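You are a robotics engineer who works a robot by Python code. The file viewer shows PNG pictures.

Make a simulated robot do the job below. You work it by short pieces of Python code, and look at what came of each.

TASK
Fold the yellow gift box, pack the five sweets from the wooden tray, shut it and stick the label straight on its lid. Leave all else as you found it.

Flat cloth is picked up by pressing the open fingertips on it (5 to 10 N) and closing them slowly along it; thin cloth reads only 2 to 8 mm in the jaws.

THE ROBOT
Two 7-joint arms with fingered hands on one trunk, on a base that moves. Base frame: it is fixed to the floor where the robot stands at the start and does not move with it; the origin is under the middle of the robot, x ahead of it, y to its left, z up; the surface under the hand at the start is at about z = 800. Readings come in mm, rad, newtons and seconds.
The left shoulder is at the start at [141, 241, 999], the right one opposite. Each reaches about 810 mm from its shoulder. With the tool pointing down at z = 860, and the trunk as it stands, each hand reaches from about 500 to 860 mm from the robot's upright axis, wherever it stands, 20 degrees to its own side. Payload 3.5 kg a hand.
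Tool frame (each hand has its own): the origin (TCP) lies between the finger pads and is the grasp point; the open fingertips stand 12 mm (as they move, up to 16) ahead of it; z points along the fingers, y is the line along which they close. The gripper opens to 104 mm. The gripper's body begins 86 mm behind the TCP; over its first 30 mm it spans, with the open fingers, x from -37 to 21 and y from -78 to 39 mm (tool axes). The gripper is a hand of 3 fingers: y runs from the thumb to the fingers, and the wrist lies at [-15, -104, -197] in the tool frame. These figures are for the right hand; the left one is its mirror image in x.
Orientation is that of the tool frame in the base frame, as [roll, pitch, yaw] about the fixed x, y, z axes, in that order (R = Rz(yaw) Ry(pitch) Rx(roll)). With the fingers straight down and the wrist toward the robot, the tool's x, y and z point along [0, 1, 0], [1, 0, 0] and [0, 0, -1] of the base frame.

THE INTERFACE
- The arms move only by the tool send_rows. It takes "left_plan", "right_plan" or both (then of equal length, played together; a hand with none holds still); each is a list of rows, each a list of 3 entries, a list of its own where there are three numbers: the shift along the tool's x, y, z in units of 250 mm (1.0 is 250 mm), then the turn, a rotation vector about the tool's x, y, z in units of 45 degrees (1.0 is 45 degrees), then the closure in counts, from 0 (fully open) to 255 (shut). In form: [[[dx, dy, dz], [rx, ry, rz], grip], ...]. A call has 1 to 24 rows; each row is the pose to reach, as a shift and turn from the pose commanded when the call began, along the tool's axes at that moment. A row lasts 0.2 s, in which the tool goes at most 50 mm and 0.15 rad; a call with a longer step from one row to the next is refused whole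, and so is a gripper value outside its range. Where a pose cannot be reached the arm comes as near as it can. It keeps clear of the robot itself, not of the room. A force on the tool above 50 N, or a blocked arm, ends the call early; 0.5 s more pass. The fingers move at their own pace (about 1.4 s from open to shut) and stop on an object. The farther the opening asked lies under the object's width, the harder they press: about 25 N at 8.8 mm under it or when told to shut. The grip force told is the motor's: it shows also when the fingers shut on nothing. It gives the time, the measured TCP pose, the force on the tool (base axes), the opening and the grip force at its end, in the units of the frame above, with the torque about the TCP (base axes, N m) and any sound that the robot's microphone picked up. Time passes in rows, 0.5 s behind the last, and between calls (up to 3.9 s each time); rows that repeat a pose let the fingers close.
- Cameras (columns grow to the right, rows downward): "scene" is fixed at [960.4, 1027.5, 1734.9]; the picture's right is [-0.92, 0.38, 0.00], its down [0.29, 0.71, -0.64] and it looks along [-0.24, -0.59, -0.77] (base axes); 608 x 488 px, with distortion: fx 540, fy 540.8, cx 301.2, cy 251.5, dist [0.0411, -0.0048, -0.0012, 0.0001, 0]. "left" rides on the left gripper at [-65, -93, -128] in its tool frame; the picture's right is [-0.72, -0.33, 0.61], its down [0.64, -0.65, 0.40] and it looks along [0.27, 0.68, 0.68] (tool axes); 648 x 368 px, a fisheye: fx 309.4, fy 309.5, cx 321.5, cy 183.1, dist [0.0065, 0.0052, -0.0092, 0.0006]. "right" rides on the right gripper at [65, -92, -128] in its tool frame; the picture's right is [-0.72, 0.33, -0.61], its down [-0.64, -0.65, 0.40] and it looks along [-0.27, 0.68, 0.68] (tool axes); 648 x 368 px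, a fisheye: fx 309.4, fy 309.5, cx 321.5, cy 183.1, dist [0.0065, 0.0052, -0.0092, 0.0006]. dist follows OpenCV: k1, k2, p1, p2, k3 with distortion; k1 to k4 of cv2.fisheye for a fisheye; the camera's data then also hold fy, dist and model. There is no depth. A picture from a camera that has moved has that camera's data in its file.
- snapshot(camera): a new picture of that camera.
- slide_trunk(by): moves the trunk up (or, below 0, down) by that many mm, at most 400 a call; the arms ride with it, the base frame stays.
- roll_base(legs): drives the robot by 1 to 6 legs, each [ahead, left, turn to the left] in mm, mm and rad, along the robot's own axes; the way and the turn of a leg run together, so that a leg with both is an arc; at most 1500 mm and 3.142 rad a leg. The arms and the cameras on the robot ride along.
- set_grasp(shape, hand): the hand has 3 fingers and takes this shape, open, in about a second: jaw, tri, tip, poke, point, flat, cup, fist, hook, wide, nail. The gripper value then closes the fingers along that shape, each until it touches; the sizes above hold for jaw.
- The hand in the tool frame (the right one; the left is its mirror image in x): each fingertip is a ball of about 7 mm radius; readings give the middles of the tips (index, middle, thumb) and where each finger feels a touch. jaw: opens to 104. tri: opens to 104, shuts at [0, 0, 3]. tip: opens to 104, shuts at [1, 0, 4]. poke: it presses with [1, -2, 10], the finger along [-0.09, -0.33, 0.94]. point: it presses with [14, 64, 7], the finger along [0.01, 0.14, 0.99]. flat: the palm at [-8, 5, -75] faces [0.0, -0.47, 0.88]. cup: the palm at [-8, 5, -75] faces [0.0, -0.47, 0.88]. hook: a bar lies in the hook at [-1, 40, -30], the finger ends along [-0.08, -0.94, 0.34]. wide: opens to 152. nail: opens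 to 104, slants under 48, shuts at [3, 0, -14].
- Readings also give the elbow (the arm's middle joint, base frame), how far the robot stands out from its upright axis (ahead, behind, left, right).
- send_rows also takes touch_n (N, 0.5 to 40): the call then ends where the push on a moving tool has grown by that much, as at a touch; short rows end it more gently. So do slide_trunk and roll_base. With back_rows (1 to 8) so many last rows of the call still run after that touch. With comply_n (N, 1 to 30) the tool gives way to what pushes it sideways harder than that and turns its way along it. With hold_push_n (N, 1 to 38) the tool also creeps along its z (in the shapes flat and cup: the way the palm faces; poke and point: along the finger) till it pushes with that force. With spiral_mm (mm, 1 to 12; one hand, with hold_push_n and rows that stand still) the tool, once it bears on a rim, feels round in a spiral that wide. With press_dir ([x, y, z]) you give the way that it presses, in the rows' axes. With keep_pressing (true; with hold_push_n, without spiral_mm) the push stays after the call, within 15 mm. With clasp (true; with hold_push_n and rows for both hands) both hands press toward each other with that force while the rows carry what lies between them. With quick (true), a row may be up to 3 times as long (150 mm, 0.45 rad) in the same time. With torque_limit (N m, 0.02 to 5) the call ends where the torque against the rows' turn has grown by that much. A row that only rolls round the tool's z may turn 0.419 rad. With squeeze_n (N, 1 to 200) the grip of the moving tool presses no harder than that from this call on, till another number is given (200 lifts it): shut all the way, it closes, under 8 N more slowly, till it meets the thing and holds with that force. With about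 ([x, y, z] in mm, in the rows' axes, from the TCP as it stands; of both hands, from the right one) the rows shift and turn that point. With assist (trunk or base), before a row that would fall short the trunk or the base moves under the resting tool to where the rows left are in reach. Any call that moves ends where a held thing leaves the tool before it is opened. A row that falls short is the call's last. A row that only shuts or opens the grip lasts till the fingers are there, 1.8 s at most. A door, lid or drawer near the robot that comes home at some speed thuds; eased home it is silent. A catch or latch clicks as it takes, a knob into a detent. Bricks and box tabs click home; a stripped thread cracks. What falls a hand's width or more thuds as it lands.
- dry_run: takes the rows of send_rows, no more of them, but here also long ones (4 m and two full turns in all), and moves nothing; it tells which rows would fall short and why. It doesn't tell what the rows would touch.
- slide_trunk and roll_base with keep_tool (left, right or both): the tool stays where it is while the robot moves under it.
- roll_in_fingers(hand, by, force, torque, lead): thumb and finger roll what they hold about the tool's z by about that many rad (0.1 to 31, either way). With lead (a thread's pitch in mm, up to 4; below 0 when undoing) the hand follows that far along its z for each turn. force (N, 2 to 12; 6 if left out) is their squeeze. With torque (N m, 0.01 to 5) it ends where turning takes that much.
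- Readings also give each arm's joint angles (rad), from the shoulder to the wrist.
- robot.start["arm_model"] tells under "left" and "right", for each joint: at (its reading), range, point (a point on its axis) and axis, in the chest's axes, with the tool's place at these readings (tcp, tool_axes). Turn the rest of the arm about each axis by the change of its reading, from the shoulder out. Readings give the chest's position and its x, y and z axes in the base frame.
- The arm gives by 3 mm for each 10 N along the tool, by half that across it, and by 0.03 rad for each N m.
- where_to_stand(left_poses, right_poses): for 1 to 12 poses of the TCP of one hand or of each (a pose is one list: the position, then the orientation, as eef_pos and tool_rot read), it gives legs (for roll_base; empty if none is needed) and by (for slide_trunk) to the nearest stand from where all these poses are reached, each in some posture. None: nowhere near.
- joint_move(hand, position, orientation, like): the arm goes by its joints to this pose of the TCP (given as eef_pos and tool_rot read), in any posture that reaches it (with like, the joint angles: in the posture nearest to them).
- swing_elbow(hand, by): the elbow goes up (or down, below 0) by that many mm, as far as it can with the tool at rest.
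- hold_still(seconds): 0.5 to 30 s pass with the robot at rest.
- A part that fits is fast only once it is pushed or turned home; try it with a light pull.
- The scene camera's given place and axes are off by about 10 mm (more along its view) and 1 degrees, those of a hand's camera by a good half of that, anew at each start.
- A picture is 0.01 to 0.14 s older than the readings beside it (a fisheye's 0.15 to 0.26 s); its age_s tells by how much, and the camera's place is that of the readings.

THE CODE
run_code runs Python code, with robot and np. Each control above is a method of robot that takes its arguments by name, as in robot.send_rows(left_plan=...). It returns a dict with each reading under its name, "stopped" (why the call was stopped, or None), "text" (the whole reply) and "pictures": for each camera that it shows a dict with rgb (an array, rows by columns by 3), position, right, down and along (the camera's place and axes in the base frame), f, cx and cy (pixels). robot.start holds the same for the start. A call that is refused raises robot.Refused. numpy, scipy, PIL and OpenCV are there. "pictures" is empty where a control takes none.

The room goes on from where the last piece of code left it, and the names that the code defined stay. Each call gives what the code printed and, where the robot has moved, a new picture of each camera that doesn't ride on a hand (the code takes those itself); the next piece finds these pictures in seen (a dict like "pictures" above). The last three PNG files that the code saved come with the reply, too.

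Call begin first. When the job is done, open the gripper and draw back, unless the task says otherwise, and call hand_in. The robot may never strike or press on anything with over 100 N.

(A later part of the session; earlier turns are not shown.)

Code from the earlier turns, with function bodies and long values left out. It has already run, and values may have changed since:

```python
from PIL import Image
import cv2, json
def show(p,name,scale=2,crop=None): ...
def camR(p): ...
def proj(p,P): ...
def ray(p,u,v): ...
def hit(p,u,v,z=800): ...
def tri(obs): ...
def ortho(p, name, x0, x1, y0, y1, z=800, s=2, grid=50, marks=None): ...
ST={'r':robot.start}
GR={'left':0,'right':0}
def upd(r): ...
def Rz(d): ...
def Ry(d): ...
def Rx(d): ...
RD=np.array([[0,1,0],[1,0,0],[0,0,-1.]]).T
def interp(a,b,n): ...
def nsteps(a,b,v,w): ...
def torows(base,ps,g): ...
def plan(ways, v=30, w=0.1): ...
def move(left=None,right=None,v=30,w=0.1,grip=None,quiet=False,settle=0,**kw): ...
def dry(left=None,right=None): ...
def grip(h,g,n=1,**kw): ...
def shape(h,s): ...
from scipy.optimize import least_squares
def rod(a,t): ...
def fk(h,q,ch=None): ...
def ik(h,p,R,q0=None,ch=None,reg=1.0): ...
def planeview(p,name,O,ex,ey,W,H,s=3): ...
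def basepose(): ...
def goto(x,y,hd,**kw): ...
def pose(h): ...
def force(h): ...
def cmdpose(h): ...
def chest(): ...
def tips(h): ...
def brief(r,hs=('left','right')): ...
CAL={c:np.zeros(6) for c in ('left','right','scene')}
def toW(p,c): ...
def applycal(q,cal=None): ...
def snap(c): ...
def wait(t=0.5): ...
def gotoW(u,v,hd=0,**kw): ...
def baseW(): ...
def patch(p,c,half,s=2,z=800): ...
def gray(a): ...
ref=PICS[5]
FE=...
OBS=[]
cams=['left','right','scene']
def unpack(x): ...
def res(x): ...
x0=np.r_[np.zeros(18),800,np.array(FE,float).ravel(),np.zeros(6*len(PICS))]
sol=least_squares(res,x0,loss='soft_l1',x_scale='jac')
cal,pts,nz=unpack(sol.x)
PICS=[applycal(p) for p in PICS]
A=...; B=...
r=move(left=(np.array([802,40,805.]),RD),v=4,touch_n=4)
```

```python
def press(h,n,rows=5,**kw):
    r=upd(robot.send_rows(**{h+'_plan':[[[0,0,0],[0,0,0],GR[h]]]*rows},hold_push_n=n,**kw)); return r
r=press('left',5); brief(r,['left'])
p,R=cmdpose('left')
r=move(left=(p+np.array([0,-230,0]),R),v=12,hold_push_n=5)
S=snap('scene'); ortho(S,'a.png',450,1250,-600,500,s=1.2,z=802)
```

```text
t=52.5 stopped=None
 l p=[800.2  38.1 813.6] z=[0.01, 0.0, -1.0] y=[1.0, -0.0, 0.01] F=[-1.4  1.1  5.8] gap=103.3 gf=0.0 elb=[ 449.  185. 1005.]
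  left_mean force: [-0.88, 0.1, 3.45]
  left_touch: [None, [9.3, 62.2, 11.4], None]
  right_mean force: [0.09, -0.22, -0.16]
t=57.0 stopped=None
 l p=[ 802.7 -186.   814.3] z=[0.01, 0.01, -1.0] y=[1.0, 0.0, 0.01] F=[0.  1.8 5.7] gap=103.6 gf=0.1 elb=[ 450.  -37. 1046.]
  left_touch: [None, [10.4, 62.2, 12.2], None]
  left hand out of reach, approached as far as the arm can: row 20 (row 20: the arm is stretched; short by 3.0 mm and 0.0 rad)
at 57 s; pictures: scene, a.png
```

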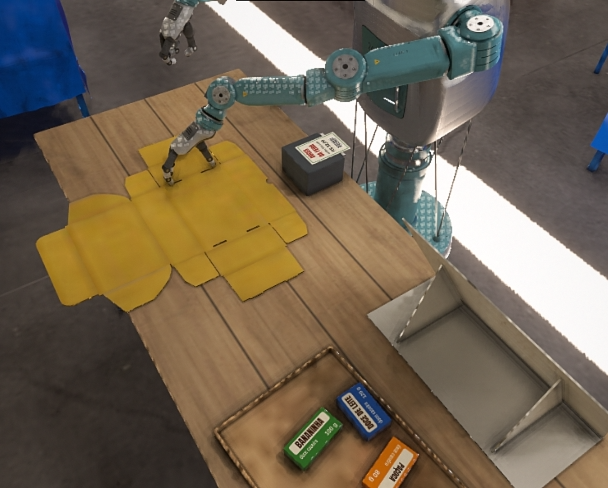

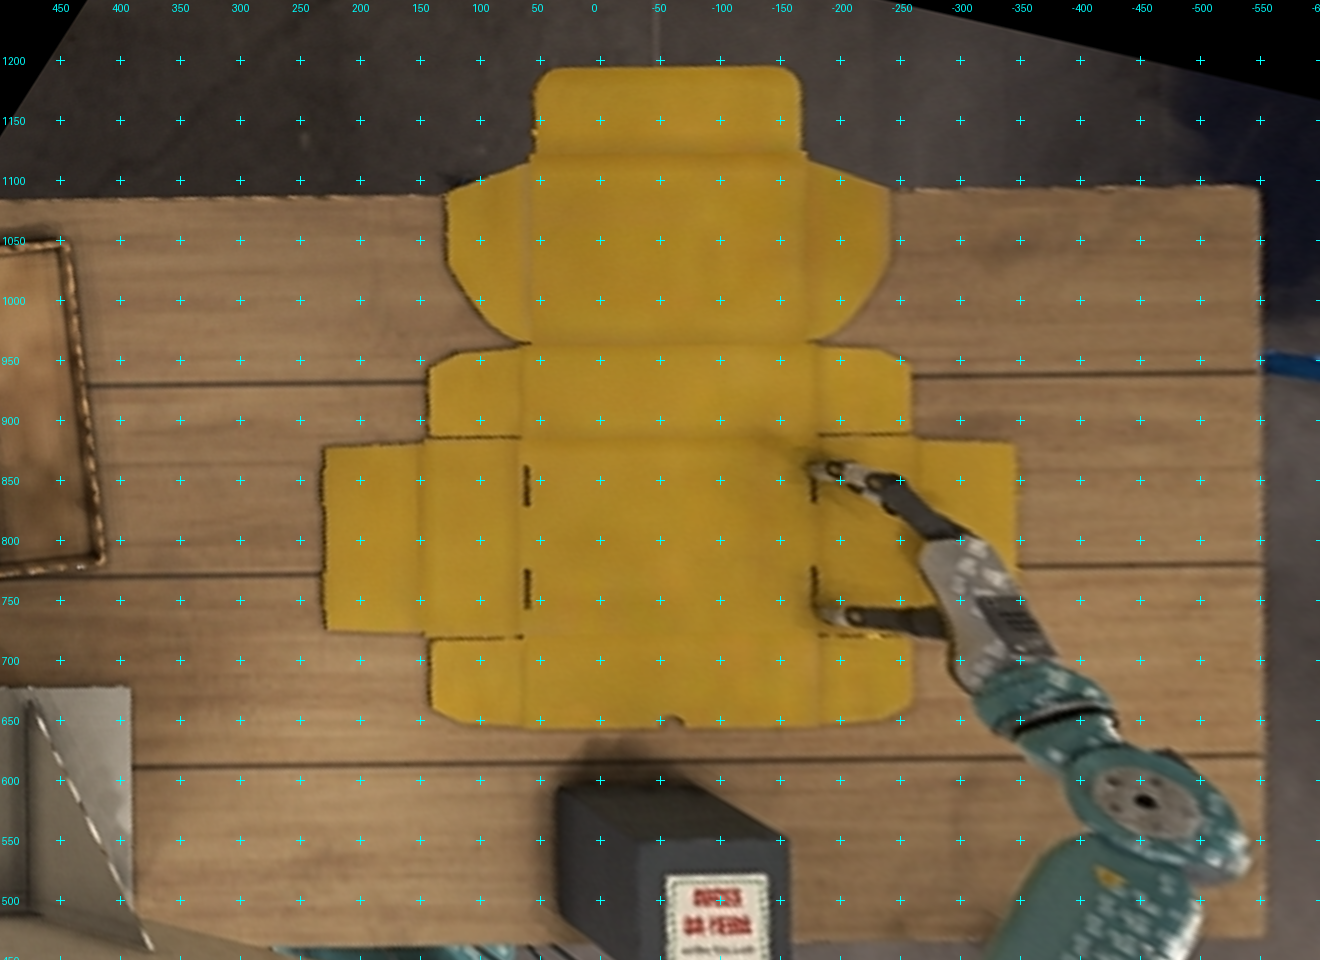

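```python
move(left=(np.array([740,-60,930.]),RD))
r=gotoW(175,-200); print(baseW()); brief(r)
for s in ['tri','tip','poke','point','flat','cup','hook','wide','fist']:
    r=shape('right',s); print(s,r['right_fingertips'],r['right_finger_gap'])
    if s in('poke','point','flat','wide'):
        wait(); globals()['I_'+s]=snap('right')['rgb']
Image.fromarray(np.vstack([np.hstack([I_poke,I_point]),np.hstack([I_flat,I_wide])])).save('a.png')
```

```text
t=59.0 stopped=None
 l p=[740.7 -61.8 928.6] z=[-0.01, -0.0, -1.0] y=[1.0, 0.0, -0.01] F=[ 0.2  0.1 -0.8] gap=104.0 gf=0.1 elb=[ 471.  170. 1063.]
[200.4, -162.1, 0.178] None
[ 168.5 -195.    -0. ]
t=60.6 stopped=None
 l p=[ 827.8 -101.   928.8] z=[-0.01, -0.0, -1.0] y=[1.0, 0.0, -0.01] F=[-0.8  0.1 -0.4] gap=104.0 gf=0.2 elb=[ 554.  129. 1065.]
 r p=[ 788.5 -459.1  962. ] z=[0.0, -0.0, -1.0] y=[0.94, 0.34, 0.0] F=[ 0.3 -0.4  0.5] gap=34.8 gf=0.0 elb=[ 469. -661. 1093.]
tri [[7.5, 57.8, 2.5], [-9.1, 55.1, 4.1], [2.4, -57.9, 1.6]] 95.0
tip [[0.5, 57.8, 2.3], [-9.3, -3.9, -41.5], [-0.6, -59.9, 1.8]] 104.1
poke [[1.3, 3.3, 4.5], [-8.7, -3.1, -44.6], [13.3, 1.3, -35.9]] 0.0
point [[14.7, 66.4, -1.2], [-8.2, -6.6, -54.6], [19.4, 33.1, -27.9]] 0.0
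flat [[12.1, 94.9, -22.8], [-9.2, 100.8, -14.1], [42.6, 56.4, -47.9]] 95.9
cup [[19.1, 98.7, -28.3], [-9.5, 109.5, -23.2], [51.5, 42.7, -35.5]] 57.3
hook [[8.0, 34.3, -16.8], [-10.0, 38.7, -10.0], [47.3, 51.3, -42.1]] 39.8
wide [[5.6, 81.1, -12.7], [-10.5, 79.8, -11.3], [6.0, -77.4, -8.8]] 127.1
fist [[6.1, -5.6, -56.9], [-10.4, -8.1, -51.8], [21.1, 20.9, -19.4]] 0.0
at 74 s; pictures: scene, a.png
```

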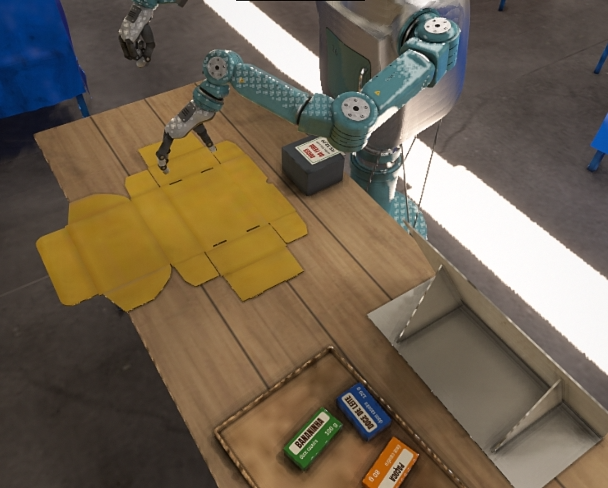

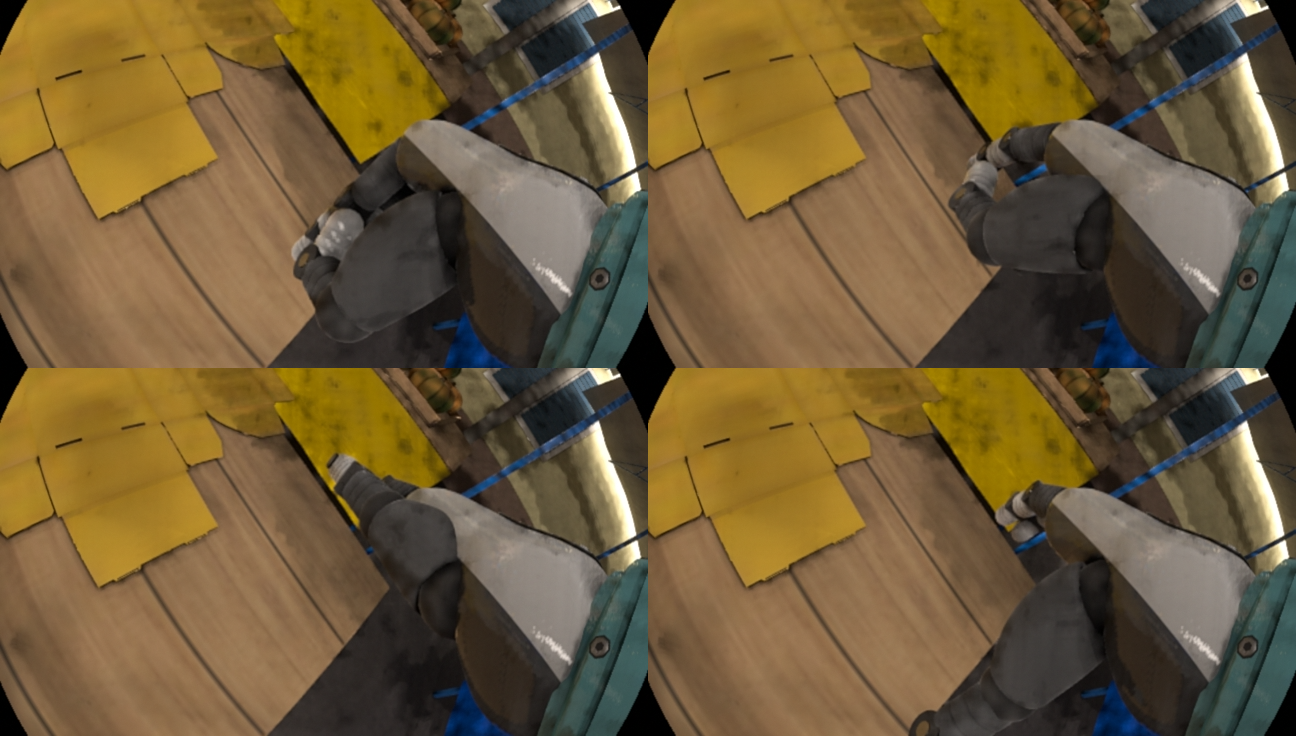

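```python
shape('right','nail'); grip('right',180)
r=shape('left','wide'); wait(); print(ST['r']['left_fingertips'])
Rl=Rz(-25)@RD
move(left=(np.array([802,-58,825.]),Rl))
r=move(left=(np.array([802,-58,790.]),Rl),v=3,touch_n=3); print(tips('left'))
r=press('left',6); brief(r,['left'])
p,R=cmdpose('left')
r=move(left=(p+np.array([-10,-140,0]),R),v=10,hold_push_n=6)
S=snap('scene'); ortho(S,'a.png',450,1250,-600,500,s=1.2,z=802)
B=snap('right'); show(B,'right.png',2.5)
```

```text
[[-6.8, 82.1, -15.0], [11.4, 83.5, -13.0], [-0.1, -82.9, -15.1]]
t=79.6 stopped=None
 l p=[801.1 -59.  824. ] z=[0.01, -0.0, -1.0] y=[0.91, -0.42, 0.0] F=[ 0.8 -0.7  0. ] gap=151.7 gf=0.1 elb=[ 512.  197. 1012.]
t=82.5 stopped=stopped in row 12 (left hand): the force on the tool changed by as much as was asked; the commanded pose now lies on the row's line, as far along as the tool got
 l p=[803.3 -56.4 797.1] z=[-0.0, -0.0, -1.0] y=[0.91, -0.42, -0.0] F=[-0.4  0.2  0.7] gap=151.8 gf=0.0 elb=[ 512.  191. 1000.]
  left_touch: [None, [11.0, 88.2, -6.5], None]
  stopped in row 12 (left hand): the force on the tool changed by as much as was asked; the commanded pose now lies on the row's line, as far along as the tool got
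[[875.  -96.9 812.1]
 [884.1 -82.2 809.2]
 [728.  -21.8 812.2]]
t=84.0 stopped=None
 l p=[803.9 -58.4 794.9] z=[0.01, -0.01, -1.0] y=[0.91, -0.42, 0.01] F=[-1.5  0.4  7.1] gap=152.1 gf=0.0 elb=[510. 192. 998.]
  left_mean force: [-1.0, 0.43, 4.52]
  left_touch: [None, [11.1, 87.1, -6.9], [-0.1, -84.3, -8.5]]
  right_mean force: [0.02, -0.01, -0.24]
t=87.6 stopped=None
 l p=[ 792.8 -195.5  795.7] z=[0.01, -0.01, -1.0] y=[0.91, -0.41, 0.01] F=[0.2 2.7 7. ] gap=152.1 gf=0.0 elb=[547.  91. 985.]
  left_touch: [None, [10.2, 86.7, -5.8], [0.0, -84.0, -8.7]]
at 88 s; pictures: scene, a.png, right.png
```

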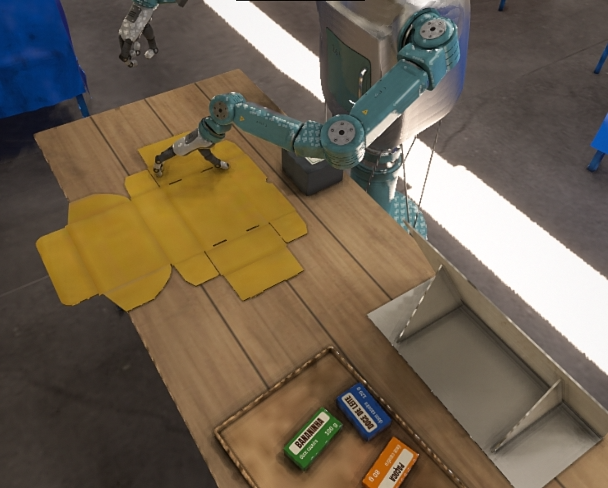

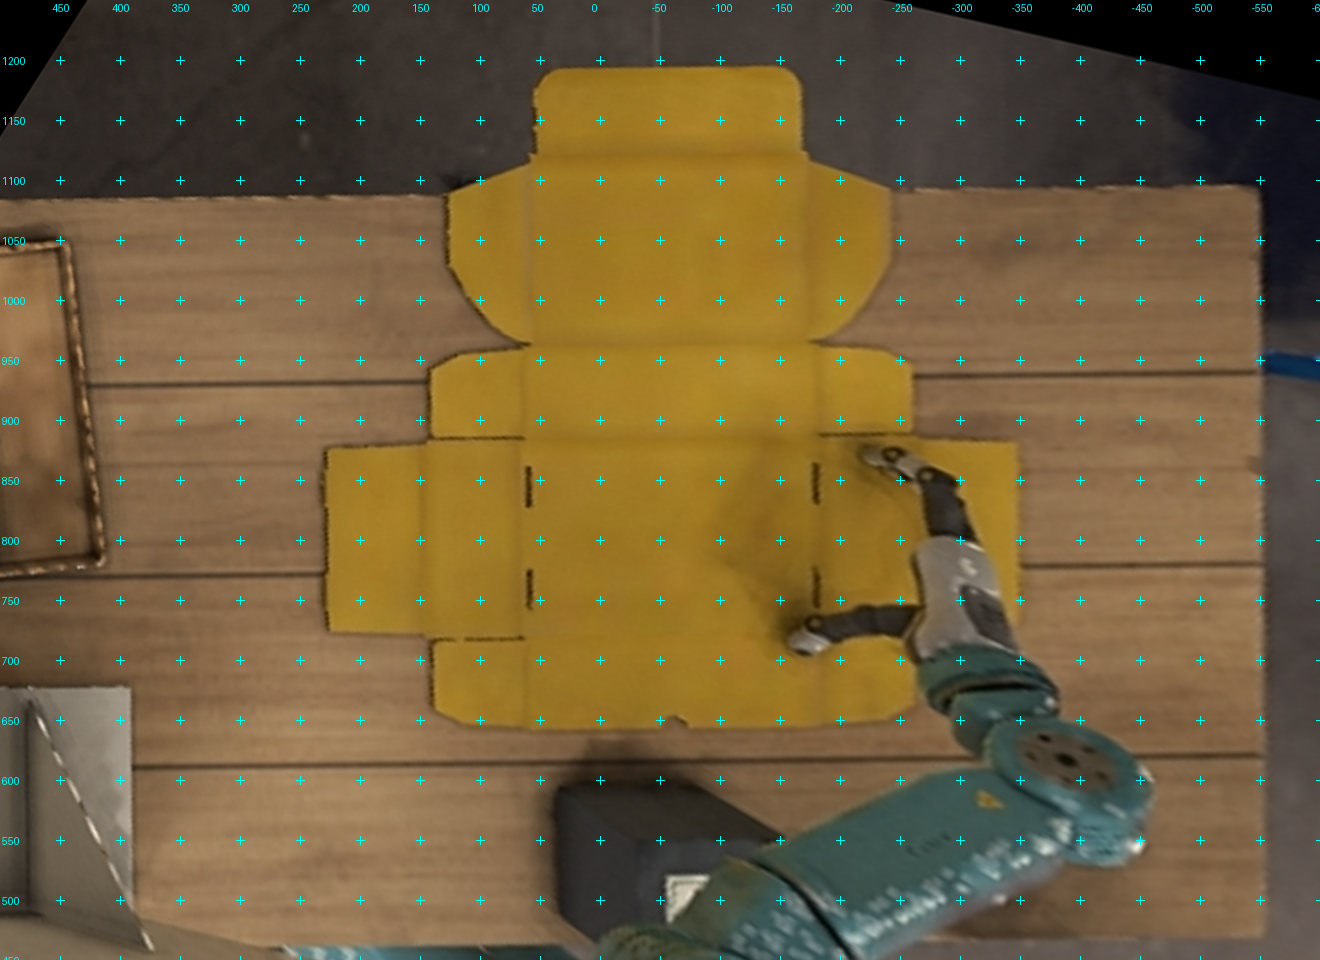

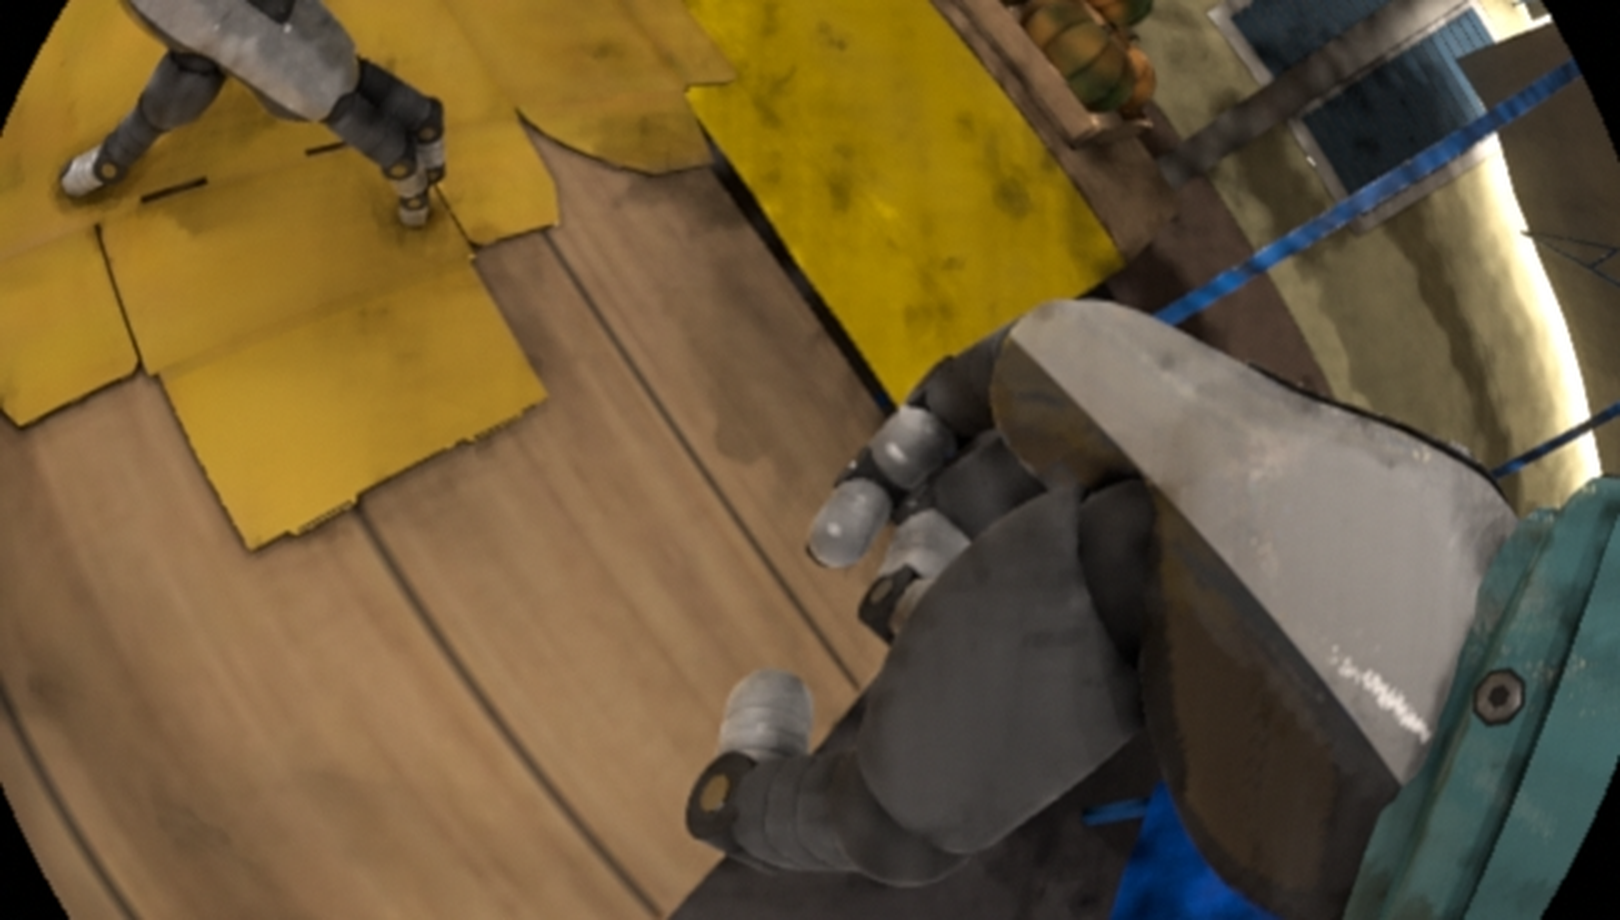

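```python
p,R=cmdpose('left'); move(left=(np.array([780,-60,870.]),RD),quiet=True)
r=shape('left','point'); wait(); tl=np.array(ST['r']['left_fingertips'][0]); print(tl)
def at(pt,R,off): return (np.asarray(pt,float)-R@np.asarray(off,float),R)
Rl=Rz(-15)@Ry(-30)@RD
move(left=at([850,-50,830],Rl,tl))
r=move(left=at([850,-50,800],Rl,tl),v=3,touch_n=3); print(tips('left'))
p,R=cmdpose('left'); r=move(left=(p+[0,0,-2.5],R),settle=2)
p,R=cmdpose('left')
r=move(left=(p+np.array([0,-60,0]),R),v=8)
S=snap('scene'); ortho(S,'a.png',450,1250,-600,500,s=1.2,z=802)
```

```text
[-14.   61.9   0.3]
t=93.2 stopped=None
 l p=[801.4 -21.1 799.7] z=[0.48, -0.12, -0.87] y=[0.84, -0.23, 0.5] F=[-0.7 -0.2  0.2] gap=95.9 gf=0.1 elb=[434. 247. 955.]
t=95.4 stopped=stopped in row 9 (left hand): the force on the tool changed by as much as was asked; the commanded pose now lies on the row's line, as far along as the tool got
 l p=[801.9 -21.4 783.6] z=[0.48, -0.13, -0.87] y=[0.84, -0.22, 0.5] F=[-1.  -0.1  1.1] gap=95.9 gf=0.1 elb=[434. 242. 946.]
  left_touch: [None, None, [-15.8, 3.9, -19.6]]
  stopped in row 9 (left hand): the force on the tool changed by as much as was asked; the commanded pose now lies on the row's line, as far along as the tool got
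[[850.2 -48.9 814.3]
 [771.   -2.7 830. ]
 [810.4 -40.8 821.4]]
t=96.2 stopped=None
 l p=[801.5 -21.2 783.2] z=[0.48, -0.13, -0.87] y=[0.84, -0.22, 0.5] F=[-1.4  0.5  3.4] gap=95.9 gf=0.1 elb=[436. 242. 944.]
  left_mean force: [-1.05, 0.56, 3.53]
  left_touch: [None, None, [-16.1, 5.4, -20.3]]
  right_mean force: [0.23, 0.27, -0.17]
t=97.8 stopped=stopped in row 6 (left hand): the arm was blocked (forearm on something outside); the commanded pose is now the measured one
 l p=[809.3 -49.3 786.7] z=[0.49, -0.12, -0.86] y=[0.84, -0.22, 0.5] F=[-0.2 -0.7  0.4] gap=95.9 gf=0.1 elb=[449. 227. 932.]
  the left forearm leant on something, up to 54 N: 
  hardest press of base, trunk or arm so far: 49 N
  stops so far: 1
  stopped in row 6 (left hand): the arm was blocked (forearm on something outside); the commanded pose is now the measured one
at 98 s; hardest press of base, trunk or arm so far: 49 N; pictures: scene, a.png
```

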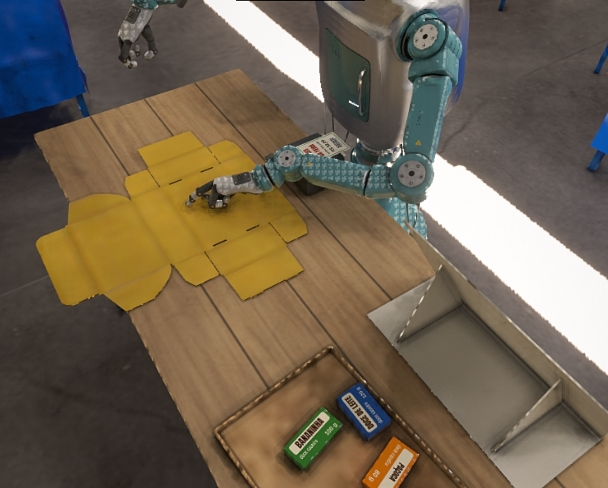

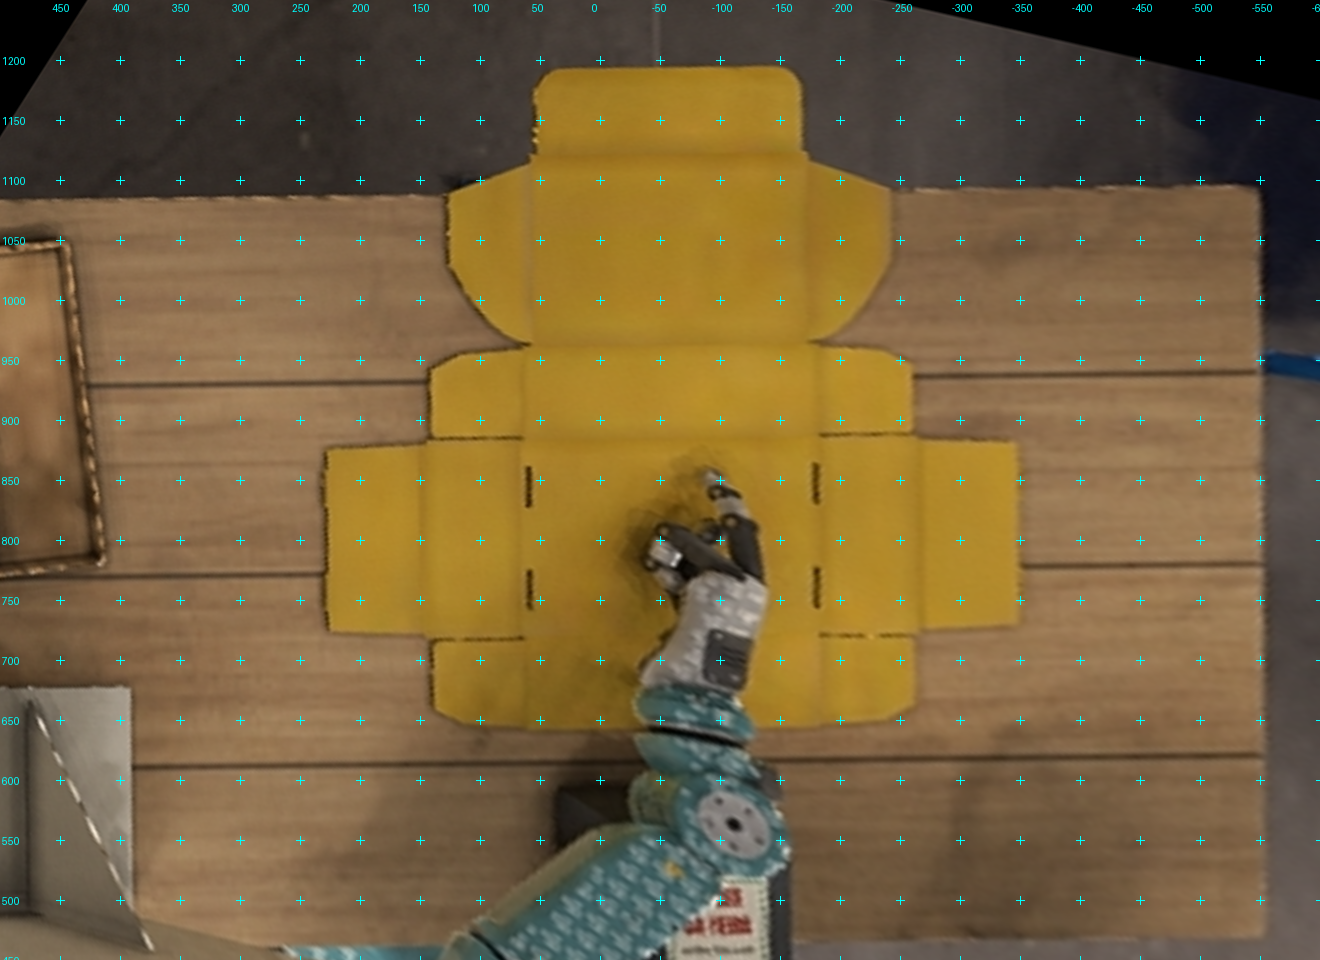

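```python
print(fk('left',ST['r']['left_joint angles'])[2])
p,R=cmdpose('left'); move(left=[(p+[0,25,25],R),(p+[0,40,110],R),(np.array([740,60,980.]),RD)],v=20)
wait(); S=snap('scene'); A=snap('left')
Image.fromarray(np.hstack([ortho(PICS[0],None,420,660,-140,100,z=880,s=3,grid=0),ortho(S,None,420,660,-140,100,z=880,s=3,grid=0)])).save('a.png')
for c,(pp,uv) in {'lab':(0,0)}.items(): pass
print(tri([(PICS[1],1122/2,82/2),(PICS[2],289/2,404/2),(PICS[3],1129/2,284/2),(PICS[4],254/2,498/2)]))
print(tri([(PICS[1],1056/2,185/2),(PICS[2],161/2,320/2),(PICS[3],1077/2,362/2),(PICS[4],172/2,447/2)]))
print(tri([(PICS[1],1277/2,305/2),(PICS[2],31/2,536/2),(PICS[3],1203/2,452/2),(PICS[4],104/2,583/2)]))
print(tri([(PICS[2],180/2,629/2),(PICS[3],1250/2,368/2),(PICS[4],193/2,633/2)]))
```

```text
[array([ 269.5,  -24.7, 1100.4]), array([ 269.7,   42.3, 1100.4]), array([ 316.6,  102.8, 1052. ]), array([446.1, 224.2, 934.2]), array([517. , 166.5, 913.7]), array([627.6,  13.1, 904.4]), array([676.8,   0.4, 883.2])]
t=101.7 stopped=None
 l p=[737.4  62.  980.4] z=[0.0, -0.0, -1.0] y=[1.0, 0.0, 0.0] F=[ 0.6 -0.3 -0.3] gap=95.9 gf=0.1 elb=[ 462.  275. 1080.]
  hardest press of base, trunk or arm so far: 49 N
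  stops so far: 1
(array([567.8, -63.1, 875.4]), [1.8789309329477921, 0.8891659121169123, 0.12302068869721278, 1.3656008741989238])
(array([567.4,  11.8, 873.8]), [2.344689827316172, 1.2010735735484244, 0.5507032046132689, 1.723743548528933])
(array([452.5,   9.3, 876.9]), [2.1390633386740148, 0.45183465640759934, 0.7018065472993934, 2.0344532605512065])
(array([455.5, -64.2, 872.4]), [1.1641291367606261, 0.7897275434110672, 1.7207117527070785])
at 102 s; hardest press of base, trunk or arm so far: 49 N; pictures: scene, a.png
```

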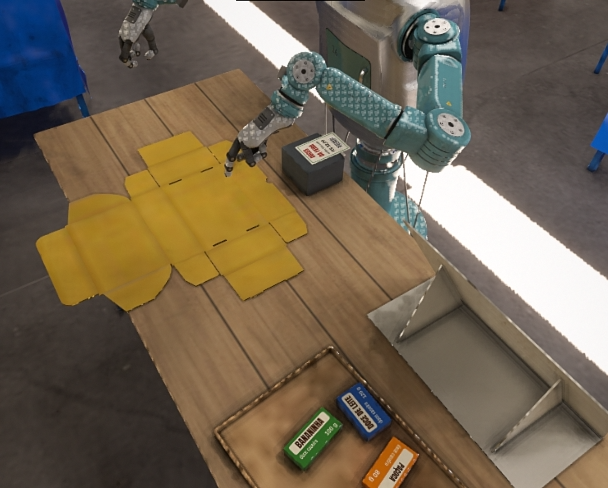

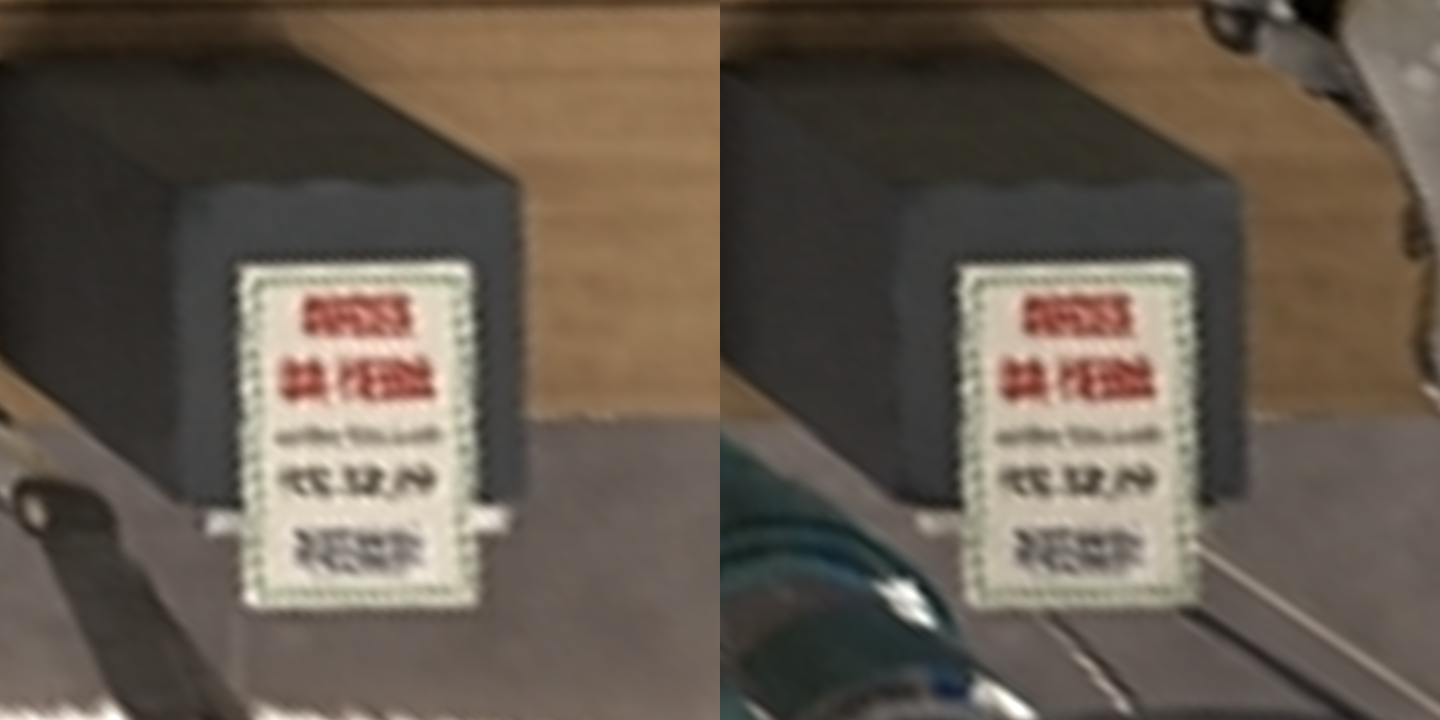

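```python
OBST={'disp':(np.array([450,-85,790.]),np.array([598,35,877.])),'sign':(np.array([485,378,790.]),np.array([690,830,1080.])),
      'table':(np.array([466,-552,760.]),np.array([1092,960,800.])),'tray':(np.array([740,412,790.]),np.array([1060,860,835.]))}
CAMP={'left':np.array([-65,-93,-128.]),'right':np.array([65,-92,-128.])}
def spheres(h,q,ch=None):
    p,R,pts=fk(h,q,ch); out=[]
    for a,b,r,nm in ((pts[1],pts[3],58,'upper'),(pts[3],pts[5],48,'fore'),(pts[5],pts[6],42,'wrist'),(pts[6],p+R@np.array([0,-20,-100.]),36,'palm')):
        for t in np.linspace(0,1,7): out.append((a+(b-a)*t,r,nm))
    out.append((p+R@CAMP[h],24,'cam')); return out
def clear(h,q,ch=None):
    best=(1e9,'')
    for c,r,nm in spheres(h,q,ch):
        for k,(lo,hi) in OBST.items():
            d=np.linalg.norm(np.maximum(np.maximum(lo-c,c-hi),0))-r
            if d<best[0]: best=(d,nm+'/'+k)
    return best
def check(h,seq,q=None,verbose=False,ch=None):
    q=np.array(ST['r'][h+'_joint angles']) if q is None else q; worst=(1e9,''); err=0; idx=list(range(2,len(seq)-1,3))+[len(seq)-1]
    for i in idx:
        q,e,ea=ik(h,seq[i][0],seq[i][1],q,ch); c=clear(h,q,ch); err=max(err,e,ea*3)
        if c[0]<worst[0]: worst=c
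    if verbose: print(h,'clear %.0f %s err %.1f'%(*worst,err),'q',np.round(q,2).tolist(),'elbow',fk(h,q,ch)[2][3])
    return worst,err,q
_move=move
def move(left=None,right=None,v=30,w=0.1,margin=15,**kw):
    ways={h:(t if isinstance(t,list) else [t]) for h,t in (('left',left),('right',right)) if t is not None}
    seq=plan(ways,30,0.1)
    for h in seq:
        wv,err,q=check(h,seq[h])
        now=clear(h,np.array(ST['r'][h+'_joint angles']))[0]
        if wv[0]<min(margin,now-2) or err>8: raise RuntimeError('guard: %s clearance %.0f %s, ik err %.1f q=%s'%(h,*wv,err,np.round(q,2).tolist()))
    return _move(left=left,right=right,v=v,w=w,**kw)
for h in('left','right'): print(clear(h,np.array(ST['r'][h+'_joint angles'])))
# nail geometry: touch the bare table with the right thumb nail
print(ST['r']['right_fingertips'],ST['r']['right_finger_gap'])
Rr=Rz(0)@Ry(-10)@RD
th=np.array(ST['r']['right_fingertips'][2])
move(right=at([600,-230,840],Rr,th))
r=move(right=at([600,-230,798],Rr,th),v=3,touch_n=2); print(tips('right'))
wait(); B=snap('right'); show(B,'right.png',2.5)
```

```text
(np.float64(46.144826152449326), 'upper/sign')
(np.float64(225.3301853887458), 'palm/table')
[[2.5, 21.9, -13.5], [-8.8, -3.6, -47.4], [1.8, -22.2, -15.4]] 30.7
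t=104.9 stopped=None
 r p=[ 623.6 -233.1  830. ] z=[0.17, -0.0, -0.99] y=[0.99, -0.0, 0.17] F=[-0.9  0.5  0.7] gap=30.7 gf=0.1 elb=[ 536. -520.  987.]
  hardest press of base, trunk or arm so far: 49 N
  stops so far: 1
t=108.0 stopped=stopped in row 13 (right hand): the force on the tool changed by as much as was asked; the commanded pose now lies on the row's line, as far along as the tool got
 r p=[ 625.4 -229.2  797.2] z=[0.17, 0.0, -0.98] y=[0.98, -0.0, 0.17] F=[0.7 0.1 0.9] gap=30.7 gf=0.0 elb=[ 532. -521.  974.]
  right_touch: [None, None, [-3.1, -25.1, -7.1]]
  hardest press of base, trunk or arm so far: 49 N
  stops so far: 1
  stopped in row 13 (right hand): the force on the tool changed by as much as was asked; the commanded pose now lies on the row's line, as far along as the tool got
[[ 644.6 -226.7  814.3]
 [ 613.6 -238.   843.2]
 [ 600.4 -228.2  808.7]]
at 109 s; hardest press of base, trunk or arm so far: 49 N; pictures: scene, right.png
```

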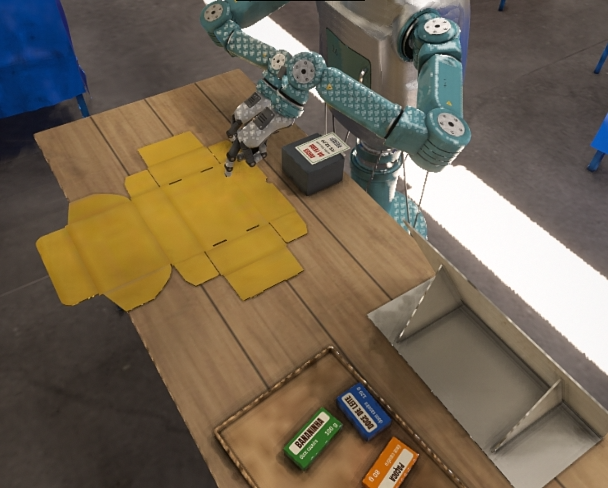

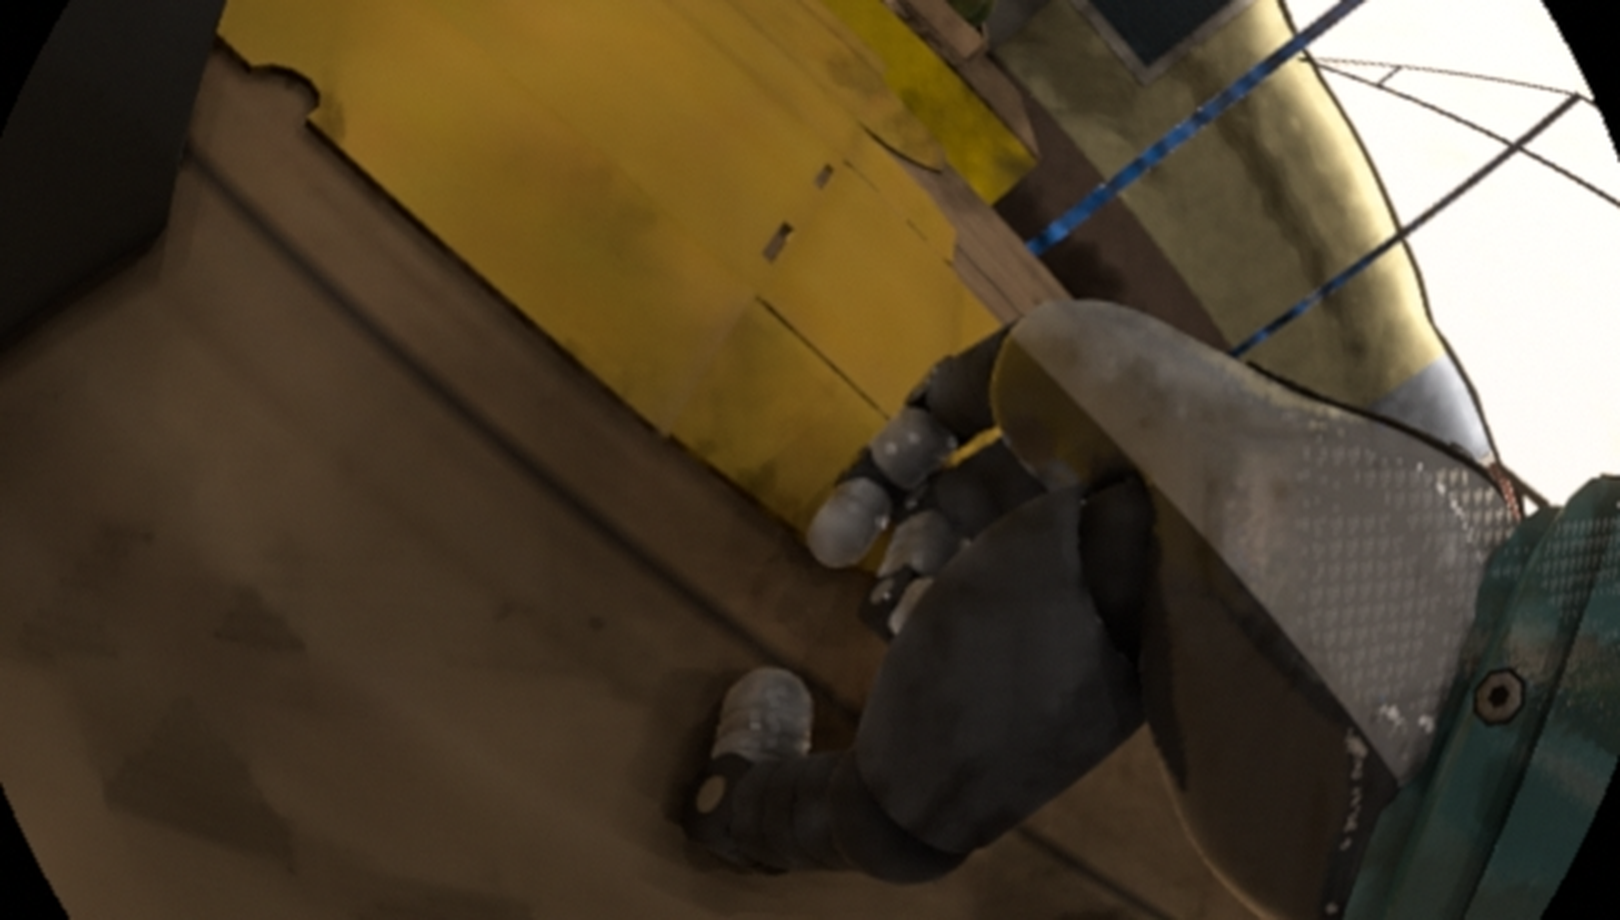

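```python
_brief=brief
def brief(r,hs=('left','right')):
    r2={k:v for k,v in r.items() if not(k.startswith('hardest') or k.startswith('stops so') or k.startswith('stopped in') or 'mean force' in k and k.split('_')[0] not in hs)}
    if r2['stopped']: r2['stopped']=r2['stopped'][:90]
    _brief(r2,hs)
p,R=cmdpose('right'); move(right=[(p+[0,0,40],R),(np.array([700,-460,950.]),Rz(25)@RD)],quiet=True)
shape('left','poke'); wait(); tl=np.array(ST['r']['left_fingertips'][0]); print(tl)
Rl=Rz(-10)@RD
move(left=[at([880,130,900],Rl,tl),at([905,165,830],Rl,tl)])
r=move(left=at([905,165,798],Rl,tl),v=3,touch_n=2); print(tips('left'))
r=press('left',2,3)
p,R=cmdpose('left')
r=move(left=(p+np.array([0,-70,0]),R),v=6,hold_push_n=2)
S=snap('scene'); ortho(S,'a.png',450,1250,-600,500,s=1.2,z=802)
```

```text
[-1.6  1.5  3.8]
t=115.8 stopped=None
 l p=[904.4 168.  833.5] z=[0.0, 0.0, -1.0] y=[0.99, -0.17, 0.0] F=[-0.5  0.1 -0.3] gap=0.2 gf=0.1 elb=[ 523.  193. 1037.]
t=118.3 stopped=stopped in row 10 (left hand): the force on the tool changed by as much as was asked; the 
 l p=[901.9 165.9 811.3] z=[-0.0, 0.0, -1.0] y=[0.99, -0.17, -0.0] F=[ 0.3  0.5 -0.3] gap=0.2 gf=0.1 elb=[ 526.  185. 1026.]
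[[900.8 164.8 809.2]
 [899.7 175.5 858.4]
 [897.6 159.7 852.5]]
t=122.3 stopped=None
 l p=[901.3  97.7 810.1] z=[0.0, -0.0, -1.0] y=[0.98, -0.17, 0.0] F=[-0.6  2.1  4. ] gap=0.2 gf=0.0 elb=[ 526.  178. 1015.]
  left_touch: [[-5.5, 3.5, 9.4], None, None]
at 122 s; hardest press of base, trunk or arm so far: 49 N; pictures: scene, a.png
```

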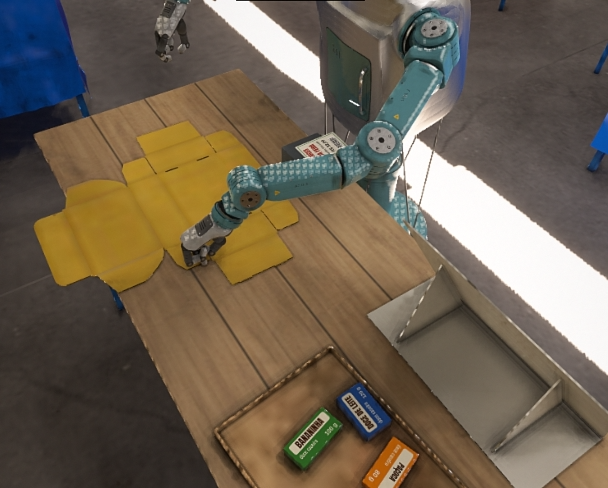

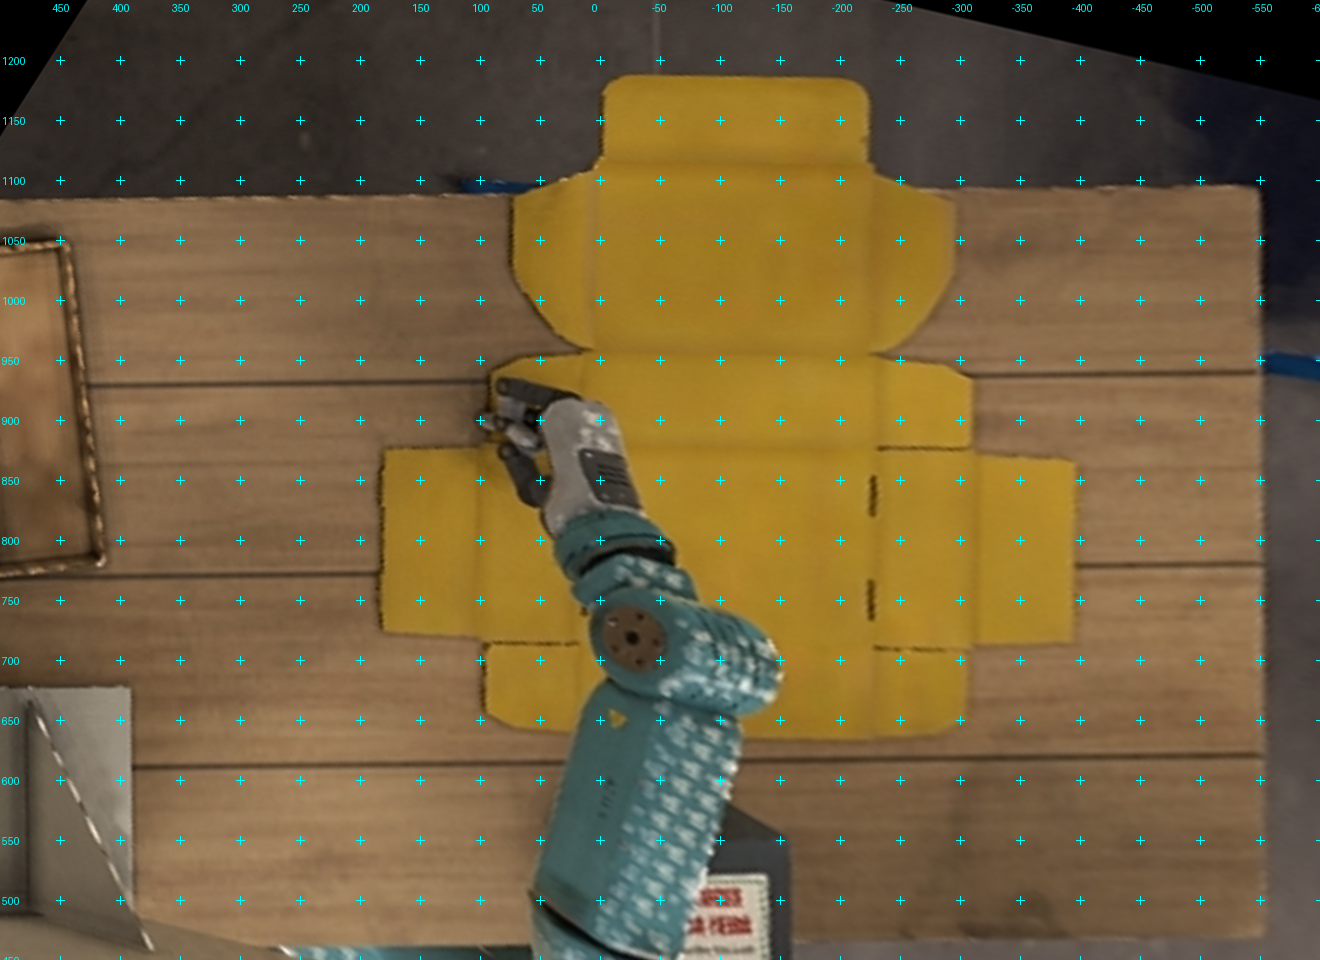

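```python
p,R=cmdpose('left')
r=move(left=(p+np.array([-3,-100,0]),R),v=6,hold_push_n=2)
p,R=cmdpose('left'); move(left=[(p+[0,6,0],R),(p+[0,10,40],R),(np.array([760,30,1000.]),RD)],v=25)
wait(); S=snap('scene'); ortho(S,'a.png',450,1250,-600,500,s=1.2,z=802); A=snap('left'); ortho(A,'b.png',600,1220,-530,120,s=2,z=802)
```

```text
t=126.2 stopped=None
 l p=[897.5  -2.  811.6] z=[0.0, -0.0, -1.0] y=[0.98, -0.18, 0.0] F=[-0.   2.2  4.5] gap=0.2 gf=0.0 elb=[ 540.  137. 1006.]
  left_touch: [[-4.8, 2.1, 10.0], None, None]
t=129.0 stopped=None
 l p=[760.6  30.7 999.1] z=[0.0, 0.0, -1.0] y=[1.0, 0.0, 0.0] F=[0.  0.2 0.3] gap=0.2 gf=0.1 elb=[ 499.  239. 1070.]
at 129 s; hardest press of base, trunk or arm so far: 49 N; pictures: scene, a.png, b.png
```

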